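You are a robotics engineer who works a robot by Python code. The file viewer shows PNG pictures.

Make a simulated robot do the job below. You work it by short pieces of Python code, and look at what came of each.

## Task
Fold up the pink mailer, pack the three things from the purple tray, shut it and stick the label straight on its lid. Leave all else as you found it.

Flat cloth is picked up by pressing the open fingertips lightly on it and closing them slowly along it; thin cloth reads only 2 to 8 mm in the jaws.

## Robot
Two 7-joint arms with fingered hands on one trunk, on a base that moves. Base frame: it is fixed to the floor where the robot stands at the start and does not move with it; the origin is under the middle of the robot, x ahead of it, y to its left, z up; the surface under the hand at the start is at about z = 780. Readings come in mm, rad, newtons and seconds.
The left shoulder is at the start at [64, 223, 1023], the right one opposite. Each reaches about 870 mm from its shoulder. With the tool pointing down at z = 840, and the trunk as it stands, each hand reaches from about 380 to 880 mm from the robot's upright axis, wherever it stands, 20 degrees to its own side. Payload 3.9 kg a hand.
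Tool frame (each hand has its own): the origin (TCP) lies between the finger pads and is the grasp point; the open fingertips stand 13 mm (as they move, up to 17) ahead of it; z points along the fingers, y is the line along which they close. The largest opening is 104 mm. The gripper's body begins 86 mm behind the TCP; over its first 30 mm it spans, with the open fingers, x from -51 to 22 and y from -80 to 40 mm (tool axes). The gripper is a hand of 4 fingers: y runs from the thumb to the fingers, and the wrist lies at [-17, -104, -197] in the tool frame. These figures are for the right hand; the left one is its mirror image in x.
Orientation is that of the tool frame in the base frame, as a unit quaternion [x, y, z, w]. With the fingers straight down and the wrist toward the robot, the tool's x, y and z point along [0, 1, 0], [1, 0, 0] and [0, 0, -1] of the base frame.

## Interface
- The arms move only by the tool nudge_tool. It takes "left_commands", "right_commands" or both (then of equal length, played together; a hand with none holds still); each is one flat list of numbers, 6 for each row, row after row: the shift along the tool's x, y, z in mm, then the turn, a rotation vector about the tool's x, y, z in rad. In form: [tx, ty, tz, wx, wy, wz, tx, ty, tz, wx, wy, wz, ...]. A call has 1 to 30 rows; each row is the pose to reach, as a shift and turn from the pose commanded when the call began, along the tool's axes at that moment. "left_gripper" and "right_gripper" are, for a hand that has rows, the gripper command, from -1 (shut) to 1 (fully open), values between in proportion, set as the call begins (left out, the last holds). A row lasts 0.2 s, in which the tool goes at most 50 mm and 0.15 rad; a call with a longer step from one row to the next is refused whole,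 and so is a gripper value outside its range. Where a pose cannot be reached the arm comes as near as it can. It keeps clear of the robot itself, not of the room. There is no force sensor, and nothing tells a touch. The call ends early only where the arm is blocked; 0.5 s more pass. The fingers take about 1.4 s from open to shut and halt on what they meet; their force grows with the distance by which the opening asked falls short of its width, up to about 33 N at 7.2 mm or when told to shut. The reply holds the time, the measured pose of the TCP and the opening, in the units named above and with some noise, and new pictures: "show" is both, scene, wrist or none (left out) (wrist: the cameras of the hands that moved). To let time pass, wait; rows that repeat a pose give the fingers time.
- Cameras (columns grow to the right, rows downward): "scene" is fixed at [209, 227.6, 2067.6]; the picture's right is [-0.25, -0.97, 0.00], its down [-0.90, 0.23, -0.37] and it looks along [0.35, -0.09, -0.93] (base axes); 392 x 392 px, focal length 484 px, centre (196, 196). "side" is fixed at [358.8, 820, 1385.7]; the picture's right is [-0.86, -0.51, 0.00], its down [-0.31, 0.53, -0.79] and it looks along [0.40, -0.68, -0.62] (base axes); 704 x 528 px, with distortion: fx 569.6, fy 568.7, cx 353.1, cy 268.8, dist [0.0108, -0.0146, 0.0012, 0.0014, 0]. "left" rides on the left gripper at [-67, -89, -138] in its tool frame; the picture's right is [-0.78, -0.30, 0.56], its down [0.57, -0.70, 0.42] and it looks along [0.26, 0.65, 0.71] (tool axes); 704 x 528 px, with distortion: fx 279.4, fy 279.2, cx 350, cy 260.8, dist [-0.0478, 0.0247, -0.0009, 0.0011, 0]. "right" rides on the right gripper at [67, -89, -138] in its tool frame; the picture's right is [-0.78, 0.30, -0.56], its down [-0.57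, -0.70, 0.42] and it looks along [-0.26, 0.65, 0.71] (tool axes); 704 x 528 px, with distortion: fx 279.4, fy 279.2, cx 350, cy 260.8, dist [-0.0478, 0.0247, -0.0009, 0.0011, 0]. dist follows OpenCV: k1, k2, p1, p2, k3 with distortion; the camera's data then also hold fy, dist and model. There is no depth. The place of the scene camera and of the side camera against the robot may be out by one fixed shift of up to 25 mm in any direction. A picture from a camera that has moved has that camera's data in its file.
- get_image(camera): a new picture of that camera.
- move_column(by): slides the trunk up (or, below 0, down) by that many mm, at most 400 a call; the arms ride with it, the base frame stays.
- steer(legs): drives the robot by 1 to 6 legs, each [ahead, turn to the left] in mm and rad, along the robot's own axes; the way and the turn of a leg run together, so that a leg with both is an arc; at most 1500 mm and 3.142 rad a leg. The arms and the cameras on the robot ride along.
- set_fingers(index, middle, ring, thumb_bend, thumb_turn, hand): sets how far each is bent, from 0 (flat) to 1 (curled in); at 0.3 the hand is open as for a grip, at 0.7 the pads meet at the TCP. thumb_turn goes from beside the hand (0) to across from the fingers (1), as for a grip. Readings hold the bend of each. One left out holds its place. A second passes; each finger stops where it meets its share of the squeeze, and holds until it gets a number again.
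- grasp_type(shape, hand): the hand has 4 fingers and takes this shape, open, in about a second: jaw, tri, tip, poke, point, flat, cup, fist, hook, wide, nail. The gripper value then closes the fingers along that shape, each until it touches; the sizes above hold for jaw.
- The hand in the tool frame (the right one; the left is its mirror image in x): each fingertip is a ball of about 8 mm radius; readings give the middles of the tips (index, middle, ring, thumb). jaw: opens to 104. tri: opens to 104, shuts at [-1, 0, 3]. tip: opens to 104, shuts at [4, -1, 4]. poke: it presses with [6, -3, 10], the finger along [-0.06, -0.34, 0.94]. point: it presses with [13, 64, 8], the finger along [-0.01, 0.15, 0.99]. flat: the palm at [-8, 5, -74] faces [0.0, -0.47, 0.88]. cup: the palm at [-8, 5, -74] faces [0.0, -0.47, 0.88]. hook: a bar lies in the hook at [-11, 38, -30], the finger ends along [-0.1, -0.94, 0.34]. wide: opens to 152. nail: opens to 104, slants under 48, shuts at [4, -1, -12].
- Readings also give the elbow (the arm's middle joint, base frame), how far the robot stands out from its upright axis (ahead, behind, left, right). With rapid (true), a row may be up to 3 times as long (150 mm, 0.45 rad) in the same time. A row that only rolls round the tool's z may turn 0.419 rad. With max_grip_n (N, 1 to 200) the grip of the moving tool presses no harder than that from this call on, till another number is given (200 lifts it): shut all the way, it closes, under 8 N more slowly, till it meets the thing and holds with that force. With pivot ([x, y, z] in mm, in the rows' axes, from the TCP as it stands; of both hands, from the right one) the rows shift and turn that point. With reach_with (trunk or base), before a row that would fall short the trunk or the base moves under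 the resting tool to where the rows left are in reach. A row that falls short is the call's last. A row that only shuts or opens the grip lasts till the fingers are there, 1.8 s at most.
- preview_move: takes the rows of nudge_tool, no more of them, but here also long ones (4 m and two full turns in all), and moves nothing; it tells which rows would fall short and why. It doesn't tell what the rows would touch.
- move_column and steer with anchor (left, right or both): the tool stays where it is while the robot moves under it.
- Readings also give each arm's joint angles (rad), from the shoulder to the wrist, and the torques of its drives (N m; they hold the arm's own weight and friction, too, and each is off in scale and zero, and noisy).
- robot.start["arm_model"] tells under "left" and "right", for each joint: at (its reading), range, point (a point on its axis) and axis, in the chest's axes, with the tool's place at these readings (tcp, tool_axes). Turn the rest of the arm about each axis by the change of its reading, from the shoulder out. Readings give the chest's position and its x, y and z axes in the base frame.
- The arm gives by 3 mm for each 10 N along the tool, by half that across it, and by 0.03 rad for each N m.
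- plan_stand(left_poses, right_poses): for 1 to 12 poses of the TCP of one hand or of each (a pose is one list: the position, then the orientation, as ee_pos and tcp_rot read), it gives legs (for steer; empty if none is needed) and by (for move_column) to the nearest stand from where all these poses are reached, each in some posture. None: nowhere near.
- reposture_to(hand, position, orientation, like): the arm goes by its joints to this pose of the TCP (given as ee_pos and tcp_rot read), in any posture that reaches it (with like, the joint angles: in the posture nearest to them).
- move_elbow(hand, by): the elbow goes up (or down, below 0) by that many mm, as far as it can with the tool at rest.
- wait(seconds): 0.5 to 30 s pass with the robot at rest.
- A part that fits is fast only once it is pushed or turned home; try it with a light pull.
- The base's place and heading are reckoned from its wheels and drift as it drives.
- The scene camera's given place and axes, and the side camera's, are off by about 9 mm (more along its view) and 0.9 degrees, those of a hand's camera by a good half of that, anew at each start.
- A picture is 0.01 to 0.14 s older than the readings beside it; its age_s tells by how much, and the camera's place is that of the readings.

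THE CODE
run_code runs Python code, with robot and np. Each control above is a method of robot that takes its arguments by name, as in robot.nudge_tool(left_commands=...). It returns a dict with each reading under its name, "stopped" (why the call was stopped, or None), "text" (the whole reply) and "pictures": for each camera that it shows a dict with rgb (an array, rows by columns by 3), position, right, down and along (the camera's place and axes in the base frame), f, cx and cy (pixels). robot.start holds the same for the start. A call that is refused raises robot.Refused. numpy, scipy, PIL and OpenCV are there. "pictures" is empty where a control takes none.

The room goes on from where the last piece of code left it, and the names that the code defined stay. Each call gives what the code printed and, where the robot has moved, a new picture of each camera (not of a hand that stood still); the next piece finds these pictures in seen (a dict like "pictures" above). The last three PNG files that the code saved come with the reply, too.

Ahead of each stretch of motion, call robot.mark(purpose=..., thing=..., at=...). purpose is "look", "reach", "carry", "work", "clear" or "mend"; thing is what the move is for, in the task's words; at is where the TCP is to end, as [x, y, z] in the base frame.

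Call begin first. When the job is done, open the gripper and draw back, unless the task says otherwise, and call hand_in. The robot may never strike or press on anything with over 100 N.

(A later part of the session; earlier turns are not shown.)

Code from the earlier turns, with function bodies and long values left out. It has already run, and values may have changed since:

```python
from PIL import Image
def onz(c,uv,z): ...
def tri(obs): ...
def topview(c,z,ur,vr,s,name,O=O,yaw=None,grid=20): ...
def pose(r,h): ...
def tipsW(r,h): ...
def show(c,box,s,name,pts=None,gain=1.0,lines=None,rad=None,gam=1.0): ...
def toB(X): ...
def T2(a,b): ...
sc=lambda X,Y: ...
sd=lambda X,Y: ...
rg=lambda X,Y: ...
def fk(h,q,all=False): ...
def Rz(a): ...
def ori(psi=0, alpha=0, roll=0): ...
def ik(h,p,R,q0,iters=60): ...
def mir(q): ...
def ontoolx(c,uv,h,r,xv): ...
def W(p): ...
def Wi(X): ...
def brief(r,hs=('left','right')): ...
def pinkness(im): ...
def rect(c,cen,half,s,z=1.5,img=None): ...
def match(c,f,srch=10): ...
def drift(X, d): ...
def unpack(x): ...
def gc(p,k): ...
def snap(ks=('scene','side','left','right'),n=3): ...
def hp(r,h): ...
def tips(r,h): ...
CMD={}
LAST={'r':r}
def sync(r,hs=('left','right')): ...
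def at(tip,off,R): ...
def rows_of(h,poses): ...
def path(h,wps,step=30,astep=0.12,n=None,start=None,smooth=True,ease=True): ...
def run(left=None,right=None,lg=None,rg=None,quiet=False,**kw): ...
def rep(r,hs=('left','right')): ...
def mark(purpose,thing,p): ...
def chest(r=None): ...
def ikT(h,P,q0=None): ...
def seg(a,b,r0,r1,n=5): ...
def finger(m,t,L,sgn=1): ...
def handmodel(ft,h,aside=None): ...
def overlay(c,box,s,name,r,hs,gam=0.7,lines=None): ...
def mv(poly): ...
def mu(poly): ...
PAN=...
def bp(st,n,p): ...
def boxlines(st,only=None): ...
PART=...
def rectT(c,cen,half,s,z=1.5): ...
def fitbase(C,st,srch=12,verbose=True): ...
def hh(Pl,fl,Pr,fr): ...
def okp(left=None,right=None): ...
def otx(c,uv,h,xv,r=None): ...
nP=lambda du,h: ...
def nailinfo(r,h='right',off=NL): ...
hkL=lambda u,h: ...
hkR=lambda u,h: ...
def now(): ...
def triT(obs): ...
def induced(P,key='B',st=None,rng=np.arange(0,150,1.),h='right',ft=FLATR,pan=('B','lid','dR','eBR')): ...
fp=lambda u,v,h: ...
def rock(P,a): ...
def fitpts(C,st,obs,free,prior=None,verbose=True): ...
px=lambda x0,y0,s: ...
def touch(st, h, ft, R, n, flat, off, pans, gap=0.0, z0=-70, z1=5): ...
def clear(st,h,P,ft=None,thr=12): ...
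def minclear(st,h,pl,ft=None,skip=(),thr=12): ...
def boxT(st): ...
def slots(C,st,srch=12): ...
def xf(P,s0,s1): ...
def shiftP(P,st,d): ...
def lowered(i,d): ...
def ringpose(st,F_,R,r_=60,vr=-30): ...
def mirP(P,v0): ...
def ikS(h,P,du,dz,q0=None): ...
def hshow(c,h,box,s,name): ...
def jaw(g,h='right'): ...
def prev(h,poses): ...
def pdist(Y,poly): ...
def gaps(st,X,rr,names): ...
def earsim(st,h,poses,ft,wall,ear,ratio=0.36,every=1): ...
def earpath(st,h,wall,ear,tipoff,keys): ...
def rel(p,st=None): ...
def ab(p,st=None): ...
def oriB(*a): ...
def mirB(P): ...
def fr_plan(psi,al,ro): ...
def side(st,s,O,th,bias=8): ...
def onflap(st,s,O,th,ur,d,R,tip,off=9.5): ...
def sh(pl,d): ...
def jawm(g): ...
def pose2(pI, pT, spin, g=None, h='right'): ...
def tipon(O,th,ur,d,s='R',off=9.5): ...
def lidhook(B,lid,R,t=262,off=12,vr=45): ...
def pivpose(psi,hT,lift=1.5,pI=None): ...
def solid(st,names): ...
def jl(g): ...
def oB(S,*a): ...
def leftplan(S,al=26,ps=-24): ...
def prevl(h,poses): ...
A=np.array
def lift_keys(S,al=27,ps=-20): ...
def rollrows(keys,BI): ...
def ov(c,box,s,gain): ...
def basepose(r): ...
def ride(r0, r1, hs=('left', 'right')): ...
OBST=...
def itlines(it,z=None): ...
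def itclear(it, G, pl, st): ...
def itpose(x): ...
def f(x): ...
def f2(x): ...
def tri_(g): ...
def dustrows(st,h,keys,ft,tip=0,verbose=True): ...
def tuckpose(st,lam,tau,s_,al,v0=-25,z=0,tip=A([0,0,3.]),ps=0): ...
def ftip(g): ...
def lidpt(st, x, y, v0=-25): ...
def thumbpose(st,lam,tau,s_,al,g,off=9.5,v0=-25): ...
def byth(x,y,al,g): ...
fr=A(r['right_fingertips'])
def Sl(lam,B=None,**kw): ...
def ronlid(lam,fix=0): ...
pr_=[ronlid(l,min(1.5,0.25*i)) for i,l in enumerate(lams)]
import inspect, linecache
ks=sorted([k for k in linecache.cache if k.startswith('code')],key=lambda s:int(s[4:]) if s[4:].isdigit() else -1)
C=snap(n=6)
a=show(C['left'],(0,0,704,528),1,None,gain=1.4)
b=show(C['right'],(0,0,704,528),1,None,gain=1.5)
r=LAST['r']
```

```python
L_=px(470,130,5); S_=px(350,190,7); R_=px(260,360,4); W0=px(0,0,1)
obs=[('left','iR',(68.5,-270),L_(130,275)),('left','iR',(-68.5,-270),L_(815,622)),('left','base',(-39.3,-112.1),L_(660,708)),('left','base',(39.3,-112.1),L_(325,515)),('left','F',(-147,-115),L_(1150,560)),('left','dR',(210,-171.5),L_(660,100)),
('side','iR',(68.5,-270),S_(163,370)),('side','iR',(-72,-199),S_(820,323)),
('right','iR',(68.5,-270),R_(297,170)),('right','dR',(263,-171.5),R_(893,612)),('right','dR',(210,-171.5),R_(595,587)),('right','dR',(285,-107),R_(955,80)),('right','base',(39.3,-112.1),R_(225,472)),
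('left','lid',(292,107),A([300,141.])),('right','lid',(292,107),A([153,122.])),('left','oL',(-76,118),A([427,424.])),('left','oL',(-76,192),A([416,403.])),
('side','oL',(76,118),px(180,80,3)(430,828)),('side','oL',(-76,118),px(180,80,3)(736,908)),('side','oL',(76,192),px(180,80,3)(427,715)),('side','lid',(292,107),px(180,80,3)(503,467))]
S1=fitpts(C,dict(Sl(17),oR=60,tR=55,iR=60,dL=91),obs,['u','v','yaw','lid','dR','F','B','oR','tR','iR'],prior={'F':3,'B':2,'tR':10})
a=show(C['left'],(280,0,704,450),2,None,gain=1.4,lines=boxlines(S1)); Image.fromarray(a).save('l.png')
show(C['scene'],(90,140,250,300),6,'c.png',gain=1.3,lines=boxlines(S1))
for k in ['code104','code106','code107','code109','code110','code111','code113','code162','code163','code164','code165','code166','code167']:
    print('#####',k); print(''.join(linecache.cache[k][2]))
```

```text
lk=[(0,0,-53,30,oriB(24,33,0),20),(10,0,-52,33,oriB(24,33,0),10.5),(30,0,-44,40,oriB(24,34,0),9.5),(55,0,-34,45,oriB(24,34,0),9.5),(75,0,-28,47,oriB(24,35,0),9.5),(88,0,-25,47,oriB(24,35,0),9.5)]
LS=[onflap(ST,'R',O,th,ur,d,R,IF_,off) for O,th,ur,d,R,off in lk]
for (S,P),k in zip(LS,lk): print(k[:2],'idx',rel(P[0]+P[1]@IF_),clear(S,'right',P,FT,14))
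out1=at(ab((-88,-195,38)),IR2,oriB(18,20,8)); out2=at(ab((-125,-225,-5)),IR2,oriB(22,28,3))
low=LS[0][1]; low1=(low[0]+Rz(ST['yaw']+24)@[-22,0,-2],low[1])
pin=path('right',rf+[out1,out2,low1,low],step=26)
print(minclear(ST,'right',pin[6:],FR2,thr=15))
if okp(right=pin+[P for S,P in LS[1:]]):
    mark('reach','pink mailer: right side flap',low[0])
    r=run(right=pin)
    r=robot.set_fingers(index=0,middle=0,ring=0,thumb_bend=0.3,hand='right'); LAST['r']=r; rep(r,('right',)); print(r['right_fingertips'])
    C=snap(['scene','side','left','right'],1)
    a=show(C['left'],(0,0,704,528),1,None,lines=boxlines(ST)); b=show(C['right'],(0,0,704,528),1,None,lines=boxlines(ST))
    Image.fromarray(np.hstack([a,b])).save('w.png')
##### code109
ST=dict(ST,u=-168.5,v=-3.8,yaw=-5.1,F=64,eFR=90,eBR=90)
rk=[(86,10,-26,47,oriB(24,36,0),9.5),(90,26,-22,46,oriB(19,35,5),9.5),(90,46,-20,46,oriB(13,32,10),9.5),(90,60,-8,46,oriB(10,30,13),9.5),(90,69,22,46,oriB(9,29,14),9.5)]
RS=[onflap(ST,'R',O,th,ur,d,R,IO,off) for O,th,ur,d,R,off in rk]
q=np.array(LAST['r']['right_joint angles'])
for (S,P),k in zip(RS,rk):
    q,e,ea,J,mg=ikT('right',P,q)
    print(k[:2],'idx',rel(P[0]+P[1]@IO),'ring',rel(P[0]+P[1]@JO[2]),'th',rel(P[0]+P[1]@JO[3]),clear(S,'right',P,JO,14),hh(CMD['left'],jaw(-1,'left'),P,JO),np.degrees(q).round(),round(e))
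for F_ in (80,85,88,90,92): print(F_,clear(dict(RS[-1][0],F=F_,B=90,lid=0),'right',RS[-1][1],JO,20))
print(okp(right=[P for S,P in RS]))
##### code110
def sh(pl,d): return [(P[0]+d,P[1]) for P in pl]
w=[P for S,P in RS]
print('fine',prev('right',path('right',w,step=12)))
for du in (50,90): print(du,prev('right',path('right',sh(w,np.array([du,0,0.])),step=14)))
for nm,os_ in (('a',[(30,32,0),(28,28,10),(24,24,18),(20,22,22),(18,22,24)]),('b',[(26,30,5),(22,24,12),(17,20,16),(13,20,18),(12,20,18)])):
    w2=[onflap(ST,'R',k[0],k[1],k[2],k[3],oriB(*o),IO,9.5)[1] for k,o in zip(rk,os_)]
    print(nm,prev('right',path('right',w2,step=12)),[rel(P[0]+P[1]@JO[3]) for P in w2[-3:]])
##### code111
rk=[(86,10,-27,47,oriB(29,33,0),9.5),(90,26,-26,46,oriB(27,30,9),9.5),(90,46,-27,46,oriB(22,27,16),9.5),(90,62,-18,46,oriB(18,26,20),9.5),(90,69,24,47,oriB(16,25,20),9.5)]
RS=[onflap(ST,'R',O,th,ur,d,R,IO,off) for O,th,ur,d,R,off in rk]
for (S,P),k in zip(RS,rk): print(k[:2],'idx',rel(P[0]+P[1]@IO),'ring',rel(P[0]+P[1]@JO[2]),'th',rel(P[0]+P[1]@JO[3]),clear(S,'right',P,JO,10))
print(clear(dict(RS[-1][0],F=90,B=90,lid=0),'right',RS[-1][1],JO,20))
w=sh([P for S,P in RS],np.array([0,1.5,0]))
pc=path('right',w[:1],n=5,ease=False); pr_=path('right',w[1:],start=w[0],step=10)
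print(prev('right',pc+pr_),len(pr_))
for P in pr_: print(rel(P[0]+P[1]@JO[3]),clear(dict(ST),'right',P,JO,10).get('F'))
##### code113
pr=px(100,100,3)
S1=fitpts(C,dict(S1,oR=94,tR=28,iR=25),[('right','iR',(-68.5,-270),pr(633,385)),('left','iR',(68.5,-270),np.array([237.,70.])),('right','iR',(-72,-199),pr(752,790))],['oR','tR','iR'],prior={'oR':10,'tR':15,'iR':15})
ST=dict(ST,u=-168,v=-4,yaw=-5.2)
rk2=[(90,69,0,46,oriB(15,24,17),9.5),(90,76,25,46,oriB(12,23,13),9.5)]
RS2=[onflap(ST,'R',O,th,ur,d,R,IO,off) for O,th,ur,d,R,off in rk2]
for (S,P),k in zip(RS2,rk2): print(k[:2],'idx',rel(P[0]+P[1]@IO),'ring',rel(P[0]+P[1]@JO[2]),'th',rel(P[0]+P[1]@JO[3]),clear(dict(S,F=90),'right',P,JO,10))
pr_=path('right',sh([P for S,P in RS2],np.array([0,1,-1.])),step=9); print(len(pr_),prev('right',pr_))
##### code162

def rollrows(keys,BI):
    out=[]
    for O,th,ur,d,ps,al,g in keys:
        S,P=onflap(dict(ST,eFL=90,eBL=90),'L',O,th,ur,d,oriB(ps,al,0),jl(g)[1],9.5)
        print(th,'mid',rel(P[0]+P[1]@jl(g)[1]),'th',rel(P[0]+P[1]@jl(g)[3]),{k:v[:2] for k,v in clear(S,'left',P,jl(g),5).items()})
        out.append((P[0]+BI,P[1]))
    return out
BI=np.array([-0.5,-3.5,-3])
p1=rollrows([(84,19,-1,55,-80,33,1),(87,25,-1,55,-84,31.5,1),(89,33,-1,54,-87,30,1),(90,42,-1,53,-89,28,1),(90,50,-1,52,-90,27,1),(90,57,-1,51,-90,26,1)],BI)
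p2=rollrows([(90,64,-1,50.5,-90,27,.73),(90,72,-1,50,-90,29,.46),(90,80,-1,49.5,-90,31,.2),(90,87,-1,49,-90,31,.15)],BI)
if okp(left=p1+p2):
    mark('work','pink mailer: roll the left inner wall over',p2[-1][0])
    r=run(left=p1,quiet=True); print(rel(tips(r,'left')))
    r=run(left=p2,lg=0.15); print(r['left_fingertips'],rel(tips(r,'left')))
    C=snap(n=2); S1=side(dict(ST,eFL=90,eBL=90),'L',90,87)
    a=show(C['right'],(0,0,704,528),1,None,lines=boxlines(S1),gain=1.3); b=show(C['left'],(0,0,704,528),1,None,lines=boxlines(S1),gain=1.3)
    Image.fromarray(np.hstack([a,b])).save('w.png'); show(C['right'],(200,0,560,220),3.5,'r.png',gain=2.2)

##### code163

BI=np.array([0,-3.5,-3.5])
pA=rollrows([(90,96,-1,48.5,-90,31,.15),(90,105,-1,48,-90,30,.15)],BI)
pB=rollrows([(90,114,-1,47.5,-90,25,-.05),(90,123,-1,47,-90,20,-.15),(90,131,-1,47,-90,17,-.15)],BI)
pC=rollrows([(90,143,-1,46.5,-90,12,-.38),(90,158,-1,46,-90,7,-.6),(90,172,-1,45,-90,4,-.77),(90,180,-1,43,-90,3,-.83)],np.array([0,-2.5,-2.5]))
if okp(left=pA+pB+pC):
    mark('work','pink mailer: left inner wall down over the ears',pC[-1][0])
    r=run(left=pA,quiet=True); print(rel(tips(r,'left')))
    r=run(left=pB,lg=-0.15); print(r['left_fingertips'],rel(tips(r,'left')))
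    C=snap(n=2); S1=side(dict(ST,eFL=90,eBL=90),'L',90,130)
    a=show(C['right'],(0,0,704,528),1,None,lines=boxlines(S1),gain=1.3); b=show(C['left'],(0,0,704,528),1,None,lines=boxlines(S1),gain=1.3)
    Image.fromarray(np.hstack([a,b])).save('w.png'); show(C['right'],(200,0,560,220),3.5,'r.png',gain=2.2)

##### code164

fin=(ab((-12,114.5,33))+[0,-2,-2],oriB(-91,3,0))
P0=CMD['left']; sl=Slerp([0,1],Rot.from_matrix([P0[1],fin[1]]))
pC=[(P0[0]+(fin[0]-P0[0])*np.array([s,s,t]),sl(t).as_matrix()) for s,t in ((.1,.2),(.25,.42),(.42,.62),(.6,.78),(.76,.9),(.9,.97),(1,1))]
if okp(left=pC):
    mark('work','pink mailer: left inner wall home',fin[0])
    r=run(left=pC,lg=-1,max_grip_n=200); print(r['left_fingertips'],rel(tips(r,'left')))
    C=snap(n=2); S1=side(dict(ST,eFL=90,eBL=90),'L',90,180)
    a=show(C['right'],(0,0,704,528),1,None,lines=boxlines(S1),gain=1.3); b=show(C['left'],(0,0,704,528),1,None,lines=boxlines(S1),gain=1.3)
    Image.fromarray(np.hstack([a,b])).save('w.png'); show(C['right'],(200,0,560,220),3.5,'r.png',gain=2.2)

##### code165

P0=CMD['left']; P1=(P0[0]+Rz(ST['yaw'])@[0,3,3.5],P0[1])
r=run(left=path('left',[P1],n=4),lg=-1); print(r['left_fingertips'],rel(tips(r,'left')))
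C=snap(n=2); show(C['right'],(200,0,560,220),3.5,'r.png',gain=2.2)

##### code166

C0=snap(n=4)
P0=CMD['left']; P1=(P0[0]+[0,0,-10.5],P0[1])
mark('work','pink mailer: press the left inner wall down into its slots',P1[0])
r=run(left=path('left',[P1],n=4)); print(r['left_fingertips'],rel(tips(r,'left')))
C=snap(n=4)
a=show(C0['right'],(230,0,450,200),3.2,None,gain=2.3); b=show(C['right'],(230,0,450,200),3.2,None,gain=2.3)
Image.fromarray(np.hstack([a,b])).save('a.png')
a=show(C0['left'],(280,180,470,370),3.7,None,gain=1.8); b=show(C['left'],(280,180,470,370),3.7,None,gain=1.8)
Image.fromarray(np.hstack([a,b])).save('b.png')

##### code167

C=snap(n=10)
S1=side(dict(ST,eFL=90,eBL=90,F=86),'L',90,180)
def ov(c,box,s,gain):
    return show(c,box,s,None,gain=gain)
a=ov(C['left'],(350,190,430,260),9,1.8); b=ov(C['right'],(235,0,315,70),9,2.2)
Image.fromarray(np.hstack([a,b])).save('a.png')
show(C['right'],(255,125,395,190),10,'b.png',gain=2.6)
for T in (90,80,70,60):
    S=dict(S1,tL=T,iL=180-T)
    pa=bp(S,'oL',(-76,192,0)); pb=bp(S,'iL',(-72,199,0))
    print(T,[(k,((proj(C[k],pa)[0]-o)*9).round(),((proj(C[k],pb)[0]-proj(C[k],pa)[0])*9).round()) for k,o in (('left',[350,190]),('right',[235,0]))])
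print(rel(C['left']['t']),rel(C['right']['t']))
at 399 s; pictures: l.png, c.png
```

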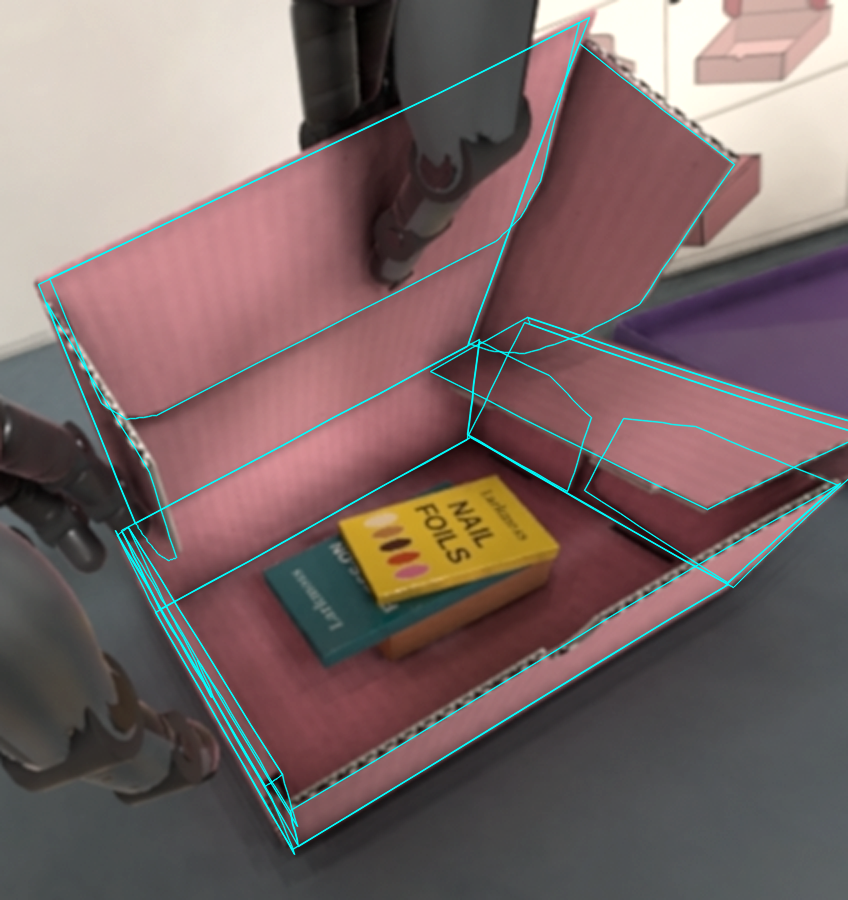

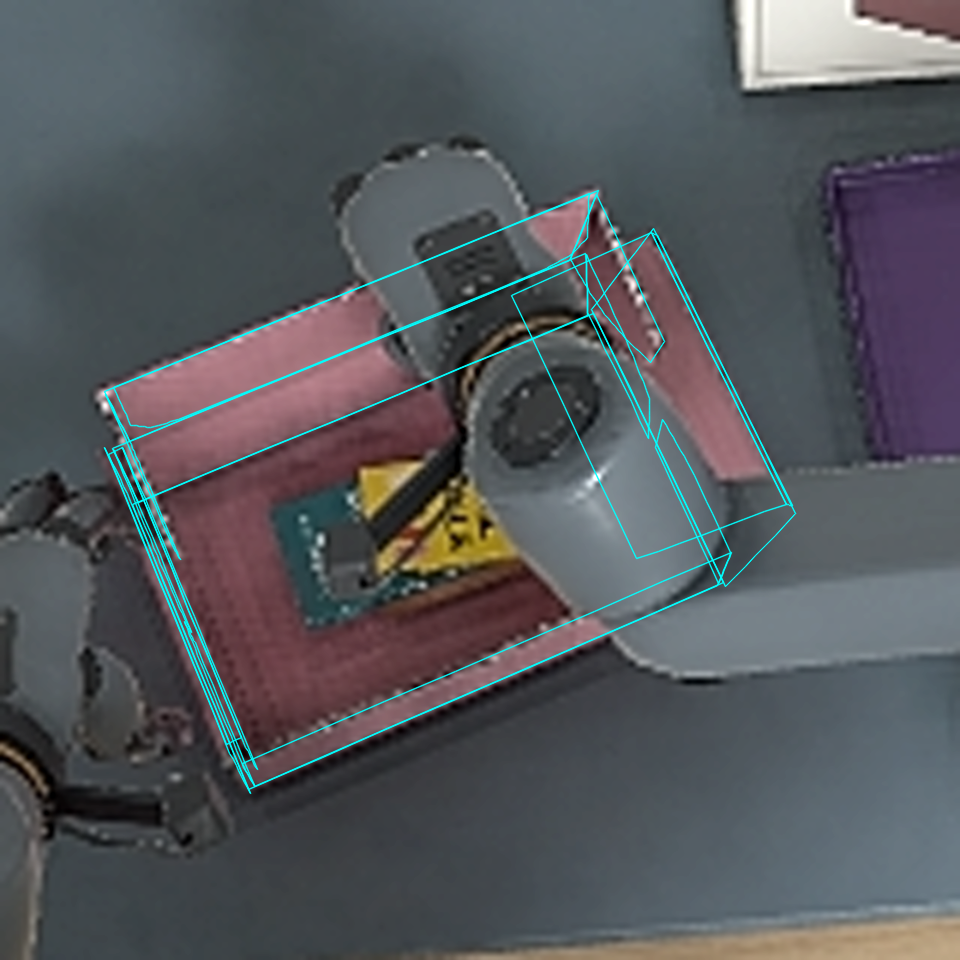

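```python
print({k:round(float(v),1) for k,v in S1.items()})
print('tip',rel(bp(S1,'iR',(0,-270)),S1),'fold',rel(bp(S1,'iR',(0,-199)),S1),rel(bp(S1,'oR',(0,-192)),S1))
print('dR pts',[rel(bp(S1,'dR',p),S1) for p in PAN['dR'][3]])
for lam in (10,0,-10,-20,-30):
    S=dict(S1,lid=lam+90-S1['B']); print(lam,[rel(bp(S,'dR',p),S1)[[0,2]].round().tolist() for p in PAN['dR'][3]])
C2=snap(['left','right'],n=10)
a=show(C2['right'],(0,270,200,470),4,None,gain=2.6); b=show(C2['left'],(335,265,495,425),5,None,gain=1.9)
Image.fromarray(np.hstack([a,b])).save('a.png')
```

```text
{'u': -14.9, 'v': -88.5, 'yaw': 19.8, 'B': 89.6, 'lid': 13.7, 'dR': 85.8, 'dL': 91.0, 'tilt': 0.0, 'eBL': 90.0, 'eBR': 90.0, 'F': 83.7, 'pitch': 0.0, 'roll': 0.0, 'eFR': 90.0, 'eFL': 90.0, 'oR': 64.6, 'tR': 52.9, 'iR': 60.9, 'h': 0.0, 'oL': 90.0, 'tL': 78.0, 'iL': 102.0, 'tuck': 170.0}
tip [  0.  -75.6  75. ] fold [   0.  -146.5   73. ] [   0.  -149.8   66.8]
dR pts [array([  74. , -107. ,   74.9]), array([  60.7, -108. ,   74.9]), array([  40.9, -109.3,   80.5]), array([  17.2, -110.7,   98.5]), array([  -2.6, -111.7,  119.5]), array([ -14.8, -111.7,  171.1]), array([  42.7, -107. ,  207.3])]
10 [[74.0, 75.0], [61.0, 76.0], [41.0, 82.0], [19.0, 102.0], [0.0, 124.0], [-9.0, 176.0], [50.0, 209.0]]
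0 [[74.0, 75.0], [62.0, 78.0], [44.0, 88.0], [25.0, 111.0], [10.0, 136.0], [10.0, 189.0], [74.0, 211.0]]
-10 [[75.0, 75.0], [63.0, 80.0], [47.0, 93.0], [32.0, 119.0], [22.0, 146.0], [31.0, 198.0], [98.0, 209.0]]
-20 [[75.0, 75.0], [64.0, 82.0], [50.0, 98.0], [41.0, 126.0], [36.0, 154.0], [54.0, 204.0], [122.0, 203.0]]
-30 [[76.0, 75.0], [66.0, 84.0], [55.0, 101.0], [50.0, 131.0], [50.0, 160.0], [77.0, 206.0], [144.0, 192.0]]
at 399 s; pictures: a.png
```

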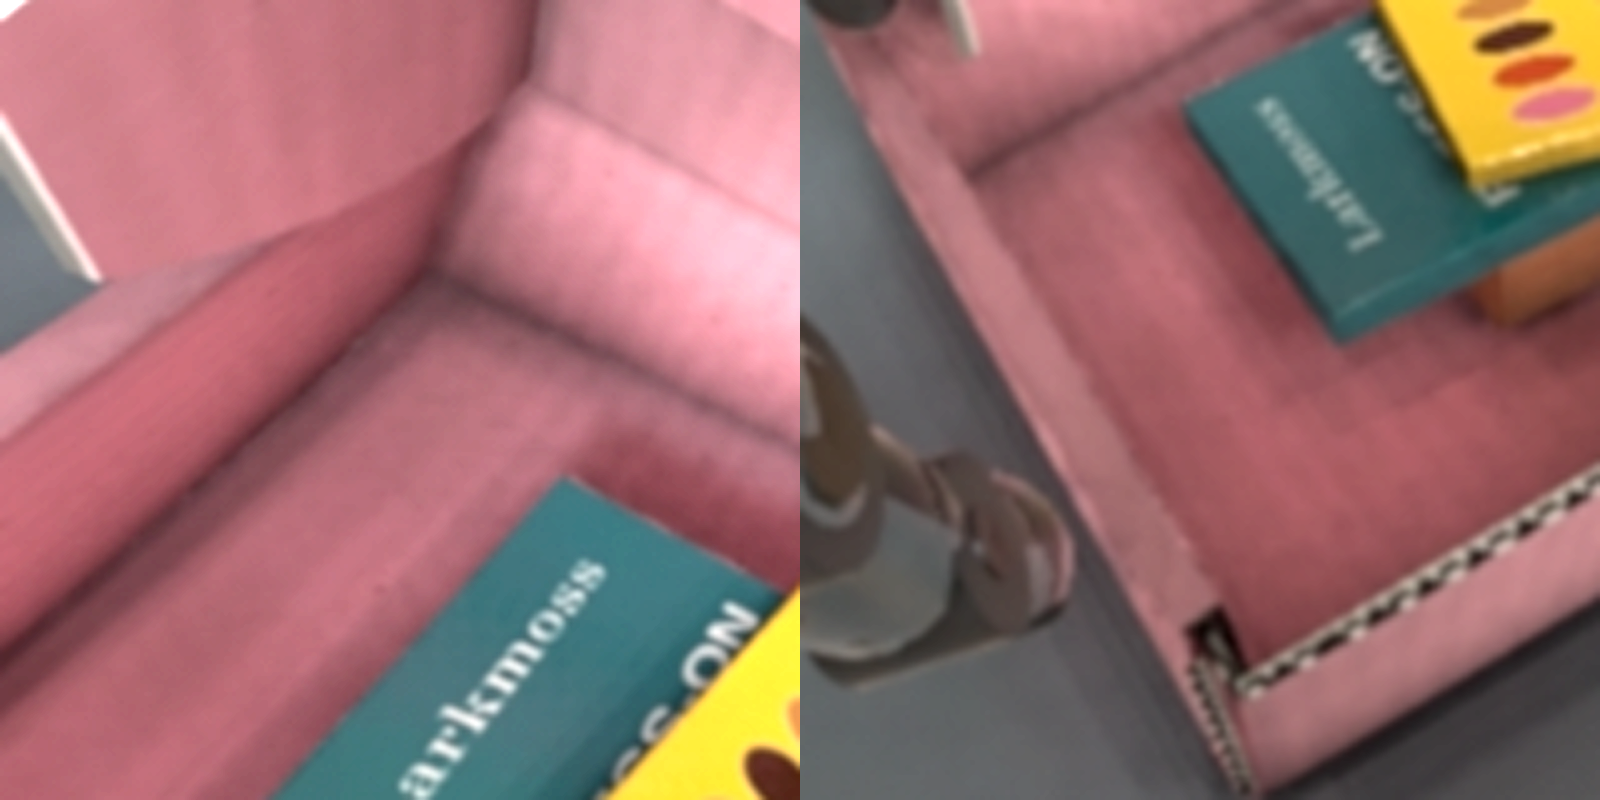

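```python
STP=dict(S1); ST=dict(S1)
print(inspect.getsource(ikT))
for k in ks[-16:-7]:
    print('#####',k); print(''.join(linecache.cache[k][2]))
q0=np.array(LAST['r']['right_joint angles'])
for ps in (60,75,90):
    for al,p in ((28,(-28,-125,72)),(15,(-28,-115,50)),(2,(-28,-114.5,33)),(0,(-28,-120,85))):
        for ro in (0,10):
            P=(ab(p),oriB(ps,al,ro)); q,e,ea,J,mg=ikT('right',P,q0)
            print(ps,al,ro,np.degrees(q).round(),round(e,1),round(ea,2),np.round(mg,2))
```

```text
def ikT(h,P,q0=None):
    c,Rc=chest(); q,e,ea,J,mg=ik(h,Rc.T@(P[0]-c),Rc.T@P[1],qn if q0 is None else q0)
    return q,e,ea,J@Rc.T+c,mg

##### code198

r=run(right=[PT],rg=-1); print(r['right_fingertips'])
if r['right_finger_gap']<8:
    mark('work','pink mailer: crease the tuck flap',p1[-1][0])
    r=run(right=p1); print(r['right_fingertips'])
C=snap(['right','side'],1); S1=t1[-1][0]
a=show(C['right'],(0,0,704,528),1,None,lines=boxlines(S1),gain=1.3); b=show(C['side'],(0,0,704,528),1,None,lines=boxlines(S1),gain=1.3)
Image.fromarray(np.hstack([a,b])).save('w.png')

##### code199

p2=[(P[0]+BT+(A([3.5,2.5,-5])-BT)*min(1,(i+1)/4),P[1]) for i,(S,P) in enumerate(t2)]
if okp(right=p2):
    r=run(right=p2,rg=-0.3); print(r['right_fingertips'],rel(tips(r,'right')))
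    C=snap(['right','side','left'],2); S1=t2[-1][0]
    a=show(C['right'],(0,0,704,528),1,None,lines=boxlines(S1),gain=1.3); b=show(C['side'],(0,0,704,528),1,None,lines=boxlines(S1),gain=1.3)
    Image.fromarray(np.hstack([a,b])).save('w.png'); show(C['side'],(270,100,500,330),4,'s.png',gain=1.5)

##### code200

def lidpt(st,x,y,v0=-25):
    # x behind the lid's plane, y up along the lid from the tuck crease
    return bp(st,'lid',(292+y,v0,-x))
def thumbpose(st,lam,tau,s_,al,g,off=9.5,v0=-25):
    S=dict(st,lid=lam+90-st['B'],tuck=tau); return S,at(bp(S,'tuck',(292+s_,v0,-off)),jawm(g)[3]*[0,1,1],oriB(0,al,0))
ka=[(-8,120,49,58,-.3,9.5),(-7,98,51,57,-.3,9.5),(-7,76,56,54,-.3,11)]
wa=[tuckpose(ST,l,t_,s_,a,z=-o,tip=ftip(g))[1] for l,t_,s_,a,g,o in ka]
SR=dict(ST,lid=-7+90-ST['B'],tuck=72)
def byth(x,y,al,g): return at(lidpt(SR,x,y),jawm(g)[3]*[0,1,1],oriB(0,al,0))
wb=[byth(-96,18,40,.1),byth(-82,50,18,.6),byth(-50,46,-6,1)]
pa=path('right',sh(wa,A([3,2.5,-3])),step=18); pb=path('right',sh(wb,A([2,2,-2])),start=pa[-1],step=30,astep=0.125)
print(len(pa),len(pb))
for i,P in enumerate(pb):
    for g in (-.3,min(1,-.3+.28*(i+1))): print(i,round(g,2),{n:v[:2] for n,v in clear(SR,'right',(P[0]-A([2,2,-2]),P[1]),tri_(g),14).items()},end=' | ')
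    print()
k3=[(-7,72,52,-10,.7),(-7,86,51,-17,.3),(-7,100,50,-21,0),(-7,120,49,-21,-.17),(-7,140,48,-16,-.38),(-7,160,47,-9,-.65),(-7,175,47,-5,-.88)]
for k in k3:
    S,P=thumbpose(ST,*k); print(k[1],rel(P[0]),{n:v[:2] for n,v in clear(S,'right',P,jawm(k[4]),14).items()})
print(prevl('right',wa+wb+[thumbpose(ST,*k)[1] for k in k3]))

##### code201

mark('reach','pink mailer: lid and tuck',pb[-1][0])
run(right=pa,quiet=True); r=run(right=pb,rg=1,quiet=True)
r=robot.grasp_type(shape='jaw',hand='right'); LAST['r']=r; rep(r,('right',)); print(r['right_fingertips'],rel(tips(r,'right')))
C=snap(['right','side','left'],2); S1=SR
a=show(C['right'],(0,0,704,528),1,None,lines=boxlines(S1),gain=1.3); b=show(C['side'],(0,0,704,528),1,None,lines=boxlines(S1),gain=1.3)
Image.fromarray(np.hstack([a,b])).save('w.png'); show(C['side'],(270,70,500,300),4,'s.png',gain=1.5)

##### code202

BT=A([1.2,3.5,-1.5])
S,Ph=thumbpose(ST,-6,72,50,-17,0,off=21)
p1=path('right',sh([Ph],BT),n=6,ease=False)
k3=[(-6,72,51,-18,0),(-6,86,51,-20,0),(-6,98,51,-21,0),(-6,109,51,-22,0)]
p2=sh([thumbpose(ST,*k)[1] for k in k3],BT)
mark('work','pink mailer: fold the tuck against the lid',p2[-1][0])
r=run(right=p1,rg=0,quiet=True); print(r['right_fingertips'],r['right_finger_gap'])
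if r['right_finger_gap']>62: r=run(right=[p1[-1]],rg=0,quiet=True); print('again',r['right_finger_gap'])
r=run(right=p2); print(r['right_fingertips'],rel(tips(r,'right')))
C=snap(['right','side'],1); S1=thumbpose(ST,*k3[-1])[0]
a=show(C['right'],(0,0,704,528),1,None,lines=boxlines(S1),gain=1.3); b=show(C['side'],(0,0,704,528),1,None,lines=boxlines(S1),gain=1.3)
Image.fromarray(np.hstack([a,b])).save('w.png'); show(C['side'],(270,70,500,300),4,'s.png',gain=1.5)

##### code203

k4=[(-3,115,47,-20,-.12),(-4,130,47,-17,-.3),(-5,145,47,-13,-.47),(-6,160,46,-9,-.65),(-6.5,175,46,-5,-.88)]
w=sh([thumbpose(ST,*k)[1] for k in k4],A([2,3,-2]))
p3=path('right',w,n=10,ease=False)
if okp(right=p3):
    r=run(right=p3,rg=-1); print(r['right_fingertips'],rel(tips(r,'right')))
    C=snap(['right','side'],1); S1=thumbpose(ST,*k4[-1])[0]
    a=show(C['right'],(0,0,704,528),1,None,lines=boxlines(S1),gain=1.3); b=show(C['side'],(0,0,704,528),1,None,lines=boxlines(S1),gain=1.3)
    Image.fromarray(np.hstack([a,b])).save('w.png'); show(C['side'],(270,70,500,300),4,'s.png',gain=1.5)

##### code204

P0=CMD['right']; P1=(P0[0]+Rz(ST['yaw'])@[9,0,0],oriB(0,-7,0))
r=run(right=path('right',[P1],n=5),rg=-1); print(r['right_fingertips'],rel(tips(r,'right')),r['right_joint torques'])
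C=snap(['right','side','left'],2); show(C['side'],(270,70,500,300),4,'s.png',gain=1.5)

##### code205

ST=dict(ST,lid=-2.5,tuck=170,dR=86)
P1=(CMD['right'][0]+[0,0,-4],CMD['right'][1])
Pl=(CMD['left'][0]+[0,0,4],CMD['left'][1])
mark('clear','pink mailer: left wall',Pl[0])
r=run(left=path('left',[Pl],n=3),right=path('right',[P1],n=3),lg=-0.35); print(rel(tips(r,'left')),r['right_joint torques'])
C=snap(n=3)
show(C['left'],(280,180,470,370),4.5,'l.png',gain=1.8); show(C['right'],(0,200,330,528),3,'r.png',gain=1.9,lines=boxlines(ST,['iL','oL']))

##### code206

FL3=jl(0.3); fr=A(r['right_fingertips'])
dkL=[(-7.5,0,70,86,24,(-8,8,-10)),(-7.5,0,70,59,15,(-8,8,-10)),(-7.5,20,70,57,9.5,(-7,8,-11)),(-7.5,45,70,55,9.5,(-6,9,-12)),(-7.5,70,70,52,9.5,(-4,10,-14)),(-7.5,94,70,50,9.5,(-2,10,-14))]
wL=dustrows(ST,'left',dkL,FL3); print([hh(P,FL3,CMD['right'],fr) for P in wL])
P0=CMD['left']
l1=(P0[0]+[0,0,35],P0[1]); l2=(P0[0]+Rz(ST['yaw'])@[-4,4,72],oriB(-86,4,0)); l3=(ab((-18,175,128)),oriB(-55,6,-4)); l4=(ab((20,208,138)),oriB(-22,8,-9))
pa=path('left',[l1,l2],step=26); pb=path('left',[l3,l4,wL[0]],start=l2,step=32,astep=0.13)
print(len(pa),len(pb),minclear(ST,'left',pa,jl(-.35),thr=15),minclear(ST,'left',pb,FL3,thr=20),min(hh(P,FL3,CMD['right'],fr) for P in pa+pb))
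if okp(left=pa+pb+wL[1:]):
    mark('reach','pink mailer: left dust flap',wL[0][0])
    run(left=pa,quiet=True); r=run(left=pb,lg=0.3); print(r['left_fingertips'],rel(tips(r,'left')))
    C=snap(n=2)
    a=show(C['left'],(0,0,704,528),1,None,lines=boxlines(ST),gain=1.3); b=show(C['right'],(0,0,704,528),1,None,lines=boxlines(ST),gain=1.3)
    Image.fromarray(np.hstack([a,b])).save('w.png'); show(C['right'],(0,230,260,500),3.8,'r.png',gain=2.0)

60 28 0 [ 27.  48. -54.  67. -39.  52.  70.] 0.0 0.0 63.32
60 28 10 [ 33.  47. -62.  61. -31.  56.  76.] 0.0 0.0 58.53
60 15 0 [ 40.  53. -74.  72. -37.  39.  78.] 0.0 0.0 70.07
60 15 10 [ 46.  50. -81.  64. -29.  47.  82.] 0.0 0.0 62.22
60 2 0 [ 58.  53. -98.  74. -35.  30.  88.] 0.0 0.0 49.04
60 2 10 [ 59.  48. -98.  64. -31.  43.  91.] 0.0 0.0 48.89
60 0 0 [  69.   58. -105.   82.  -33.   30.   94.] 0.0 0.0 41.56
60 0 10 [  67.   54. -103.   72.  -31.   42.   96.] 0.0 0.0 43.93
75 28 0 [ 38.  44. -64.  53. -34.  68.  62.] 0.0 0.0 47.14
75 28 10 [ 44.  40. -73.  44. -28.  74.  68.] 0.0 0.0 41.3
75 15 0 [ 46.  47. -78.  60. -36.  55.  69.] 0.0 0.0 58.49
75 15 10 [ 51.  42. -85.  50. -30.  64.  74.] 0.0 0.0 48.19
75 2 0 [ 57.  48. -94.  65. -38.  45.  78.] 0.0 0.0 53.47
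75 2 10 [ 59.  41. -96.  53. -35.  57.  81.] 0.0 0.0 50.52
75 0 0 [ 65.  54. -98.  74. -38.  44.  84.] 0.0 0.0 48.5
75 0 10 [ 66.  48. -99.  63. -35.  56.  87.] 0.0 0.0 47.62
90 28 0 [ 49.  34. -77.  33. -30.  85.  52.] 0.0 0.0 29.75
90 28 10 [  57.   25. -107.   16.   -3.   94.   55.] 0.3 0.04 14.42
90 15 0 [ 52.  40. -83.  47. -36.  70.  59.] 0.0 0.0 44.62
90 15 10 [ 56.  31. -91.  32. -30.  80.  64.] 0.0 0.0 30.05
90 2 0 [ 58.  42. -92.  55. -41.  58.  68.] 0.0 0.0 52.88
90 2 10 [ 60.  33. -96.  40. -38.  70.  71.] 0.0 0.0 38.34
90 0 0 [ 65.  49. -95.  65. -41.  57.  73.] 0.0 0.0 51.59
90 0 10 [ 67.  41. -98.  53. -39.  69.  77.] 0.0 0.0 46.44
at 399 s; pictures: none, as the robot has not moved
```

```python
C=snap(n=10)
show(C['left'],(400,220,580,340),6,'l.png',gain=1.5); show(C['right'],(30,370,310,528),4,'r.png',gain=1.6)
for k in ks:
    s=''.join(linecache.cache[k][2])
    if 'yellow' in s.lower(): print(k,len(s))
```

```text
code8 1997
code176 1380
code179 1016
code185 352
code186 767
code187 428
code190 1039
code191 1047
at 399 s; pictures: l.png, r.png
```

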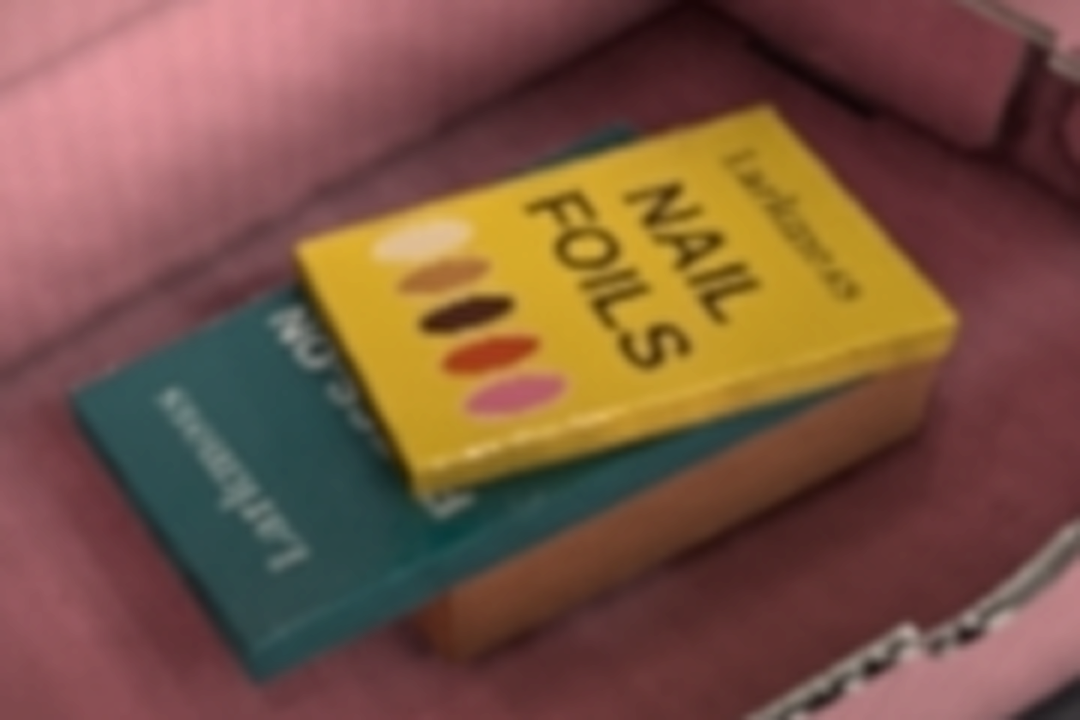

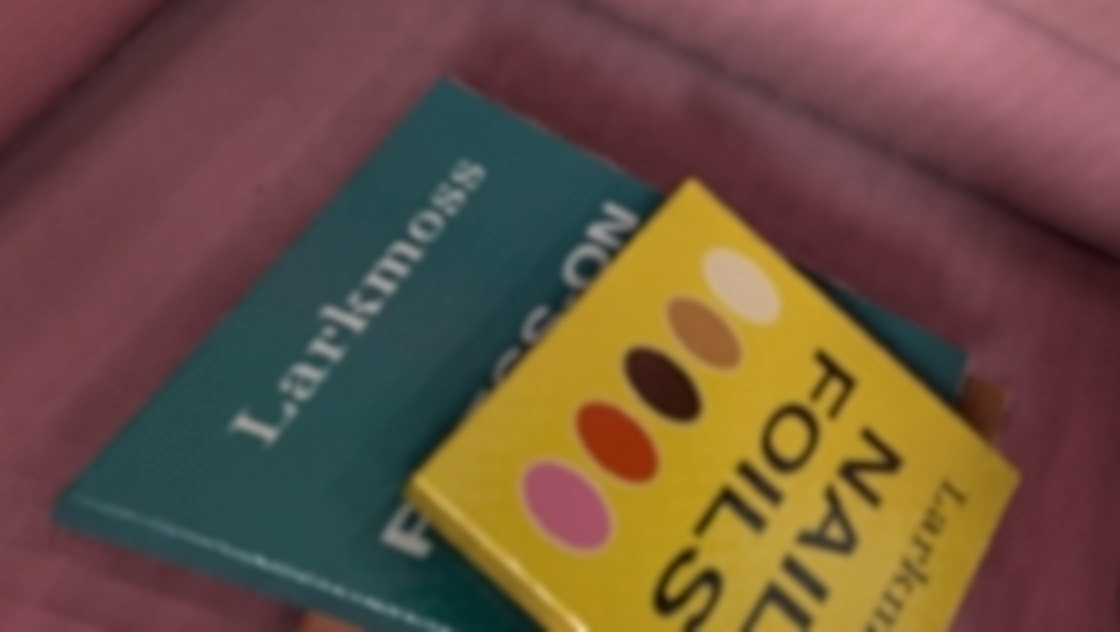

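```python
L_=px(400,220,6); R_=px(30,370,4)
for n,a,b in (('y back-left',(299,245),(695,178)),('y back-right',(770,105),(1019,475)),('y front-left',(415,465),(413,477)),('teal back-left',(73,395),(447,75)),('teal front-left',(255,652),(60,492)),('teal back-right',(622,122),(968,352))):
    X,e=tri([(C['left'],L_(*a)),(C['right'],R_(*b))]); print(n,rel(X),e)
for n,a,h in (('y front-right',(958,320),46),('y fr low',(950,350),37),('brown fr bottom',(922,425),1.5),('brown fl bottom',(452,660),1.5),('brown fl top',(445,598),24)):
    print(n,rel(onz(C['left'],L_(*a),h)))
print('brown back-right top',rel(onz(C['right'],R_(1012,395),24)))
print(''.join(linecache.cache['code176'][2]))
```

```text
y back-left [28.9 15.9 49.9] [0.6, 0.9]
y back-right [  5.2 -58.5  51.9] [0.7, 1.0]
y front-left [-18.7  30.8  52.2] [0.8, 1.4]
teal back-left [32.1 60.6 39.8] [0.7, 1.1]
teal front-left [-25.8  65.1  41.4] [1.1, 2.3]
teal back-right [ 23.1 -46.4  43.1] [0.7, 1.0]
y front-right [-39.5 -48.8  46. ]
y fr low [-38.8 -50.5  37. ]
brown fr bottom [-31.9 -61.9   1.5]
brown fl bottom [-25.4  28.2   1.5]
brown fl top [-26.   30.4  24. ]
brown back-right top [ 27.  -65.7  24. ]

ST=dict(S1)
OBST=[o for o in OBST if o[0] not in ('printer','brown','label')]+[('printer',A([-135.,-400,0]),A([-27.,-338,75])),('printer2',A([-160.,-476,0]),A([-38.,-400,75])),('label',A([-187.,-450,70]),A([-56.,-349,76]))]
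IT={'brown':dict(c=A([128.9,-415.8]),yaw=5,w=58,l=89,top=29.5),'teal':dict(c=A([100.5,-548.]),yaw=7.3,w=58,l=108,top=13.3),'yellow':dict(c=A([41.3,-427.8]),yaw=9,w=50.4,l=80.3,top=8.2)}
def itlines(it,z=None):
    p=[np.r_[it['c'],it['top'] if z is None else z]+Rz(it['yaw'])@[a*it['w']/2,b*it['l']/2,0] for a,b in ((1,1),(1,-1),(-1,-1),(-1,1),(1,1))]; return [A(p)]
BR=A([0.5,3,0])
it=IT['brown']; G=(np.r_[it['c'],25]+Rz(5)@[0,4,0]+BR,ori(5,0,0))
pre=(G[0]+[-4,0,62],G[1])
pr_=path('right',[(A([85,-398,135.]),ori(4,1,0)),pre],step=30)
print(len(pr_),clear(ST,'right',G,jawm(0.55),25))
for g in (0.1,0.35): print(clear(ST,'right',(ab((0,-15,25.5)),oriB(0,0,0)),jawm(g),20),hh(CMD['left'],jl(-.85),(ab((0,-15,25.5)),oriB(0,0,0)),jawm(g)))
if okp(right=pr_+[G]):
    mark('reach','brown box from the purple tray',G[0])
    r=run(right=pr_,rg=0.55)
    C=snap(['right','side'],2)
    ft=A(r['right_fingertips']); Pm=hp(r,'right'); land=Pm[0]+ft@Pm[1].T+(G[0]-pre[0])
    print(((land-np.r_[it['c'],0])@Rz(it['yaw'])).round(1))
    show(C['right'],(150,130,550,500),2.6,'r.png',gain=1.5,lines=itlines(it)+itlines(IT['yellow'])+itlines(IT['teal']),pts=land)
at 399 s; pictures: none, as the robot has not moved
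```

```python
rb=[pr_[i] for i in (5,4,3,2,1)]
print([rel(P[0]) for P in [CMD['right']]+rb])
P0=CMD['left']; print(rel(P0[0]))
JS=jl(-1)
def ltop(h,v=112,u=-27,al=2,ro=2): return at(ab((u,v,h)),JS[1],oriB(-90,al,ro))
l1=(P0[0]+Rz(ST['yaw'])@[-14,18,0],oriB(-18,8,-16)); l2=(ab((-50,138,122)),oriB(-50,5,-7)); l3=ltop(97)
pl_=path('left',sh([l1,l2,l3],A([0,-3.5,-3])),step=22,astep=0.13); print(len(pl_))
for i,P in enumerate(pl_):
    lam=np.interp(i,[0,5],[13,-7]); g=max(-1,0.3-0.2*(i+1)); 
    print(i,rel(P[0]),{k:v[:2] for k,v in clear(dict(ST,lid=lam,dL=np.interp(i,[0,3],[85,48])),'left',P,jl(g),20).items()},hh(P,jl(g),rb[min(i,4)],fr))
print(clear(dict(ST,lid=4,dL=48),'left',ltop(84),JS,25))
print(okp(left=pl_+[ltop(72)],right=rb))
```

```text
[array([ 58.5, -21.7, 170.5]), array([ 69.4, -21.7, 172.1]), array([ 80.6, -21.7, 172.6]), array([ 90. , -21.7, 172.1]), array([ 99.3, -21.7, 170.9]), array([104.8, -21.7, 169.8])]
[-27.5 126.3 125.2]
14
0 [-37.2 136.  123.4] {'dL': (-3.7, 'i11')} (91, 'cam', 'cam')
1 [-42.9 141.1 122.1] {'dL': (-3.5, 'i5')} (108, 'palm', 'cam')
2 [-44.7 141.2 121.4] {'dL': (-3.1, 'm5')} (115, 'palm', 'cam')
3 [-46.6 140.6 120.9] {'dL': (13.0, 'r5')} (123, 'palm', 'cam')
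4 [-48.5 139.1 120.5] {'dL': (19.8, 'r5')} (128, 'palm', 'cam')
5 [-50.  137.1 120. ] {} (126, 'palm', 'cam')
6 [-51.1 134.9 119.1] {} (125, 'palm', 'cam')
7 [-51.3 132.7 117.4] {} (125, 'palm', 'cam')
8 [-50.5 130.2 114.7] {} (123, 'palm', 'cam')
9 [-48.8 127.4 111.4] {} (121, 'palm', 'cam')
10 [-46.7 124.6 107.8] {'tL': (19.7, 'i11')} (119, 'palm', 'cam')
11 [-44.3 121.9 104.2] {'eFL': (19.6, 'm11'), 'oL': (18.7, 'm11'), 'tL': (15.7, 'i11'), 'iL': (17.2, 'i11')} (118, 'flange', 'cam')
12 [-41.9 119.4 100.7] {'eFL': (16.1, 'i11'), 'oL': (15.7, 'i11'), 'tL': (12.1, 'i11'), 'iL': (13.5, 'i11')} (114, 'flange', 'cam')
13 [-39.3 116.8  97.3] {'eFL': (12.8, 'i11'), 'oL': (12.9, 'i11'), 'tL': (8.7, 'i11'), 'iL': (9.9, 'i11')} (109, 'flange', 'cam')
{'eFL': (2.3, 'i11', 'in'), 'oL': (2.4, 'i11', 'in'), 'tL': (-1.5, 'i11', 'out'), 'iL': (-0.1, 'i11', 'in'), 'dL': (16.5, 'palm', 'in')}
True
at 399 s; pictures: scene, side
```

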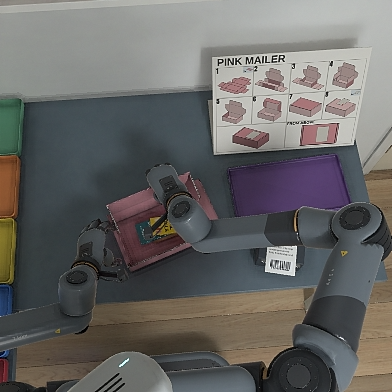

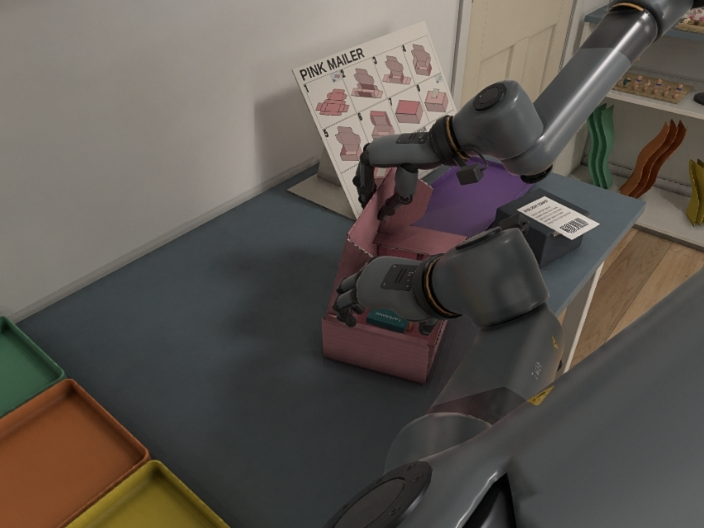

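```python
mark('mend','pink mailer: lid back, to seat the right inner wall again',rb[-1][0])
r=run(left=pl_,right=rb,lg=-1); print(rel(tips(r,'left')))
C=snap(n=5); S1=dict(ST,lid=-6,B=87,dL=48)
a=show(C['left'],(0,0,704,528),1,None,lines=boxlines(S1),gain=1.3); b=show(C['right'],(0,0,704,528),1,None,lines=boxlines(S1),gain=1.3)
Image.fromarray(np.hstack([a,b])).save('w.png'); show(C['left'],(230,130,560,460),3.2,'l.png',gain=1.6)
```

```text
left tcp [-91.8  10.9  98.8] err [-0.3  2.8  1.5] aerr [0.2 0.2 0. ] gap 0.0 q [  77.   68. -121.  118.   20.   -6.   47.] elb [-256.  346.  521.]
    tips [[-96.1, 4.9, 94.9], [-79.9, 10.4, 96.7], [-62.2, 15.8, 99.4], [-92.0, 14.2, 96.9]] bend [0.7, 0.71, 0.71, 0.7, 1.0]
right tcp [ 89.2 -76.6 174. ] err [-1.9 -3.2  4.2] aerr [-0.  -0.   0.4] gap 0.0 q [  89.   38. -106.   93.   58.  -44.   77.] elb [-163. -381.  529.]
    tips [[84.7, -70.2, 171.2], [91.4, -87.3, 171.2], [99.5, -103.5, 175.5], [69.6, -84.1, 174.1]] bend [0.71, 0.72, 0.72, 0.6, 1.0]
[[-44.9 115.4  94.9]
 [-27.7 115.1  96.7]
 [ -9.2 114.2  99.4]
 [-37.8 122.7  96.9]]
at 403 s; pictures: scene, right, left, side, w.png, l.png
```

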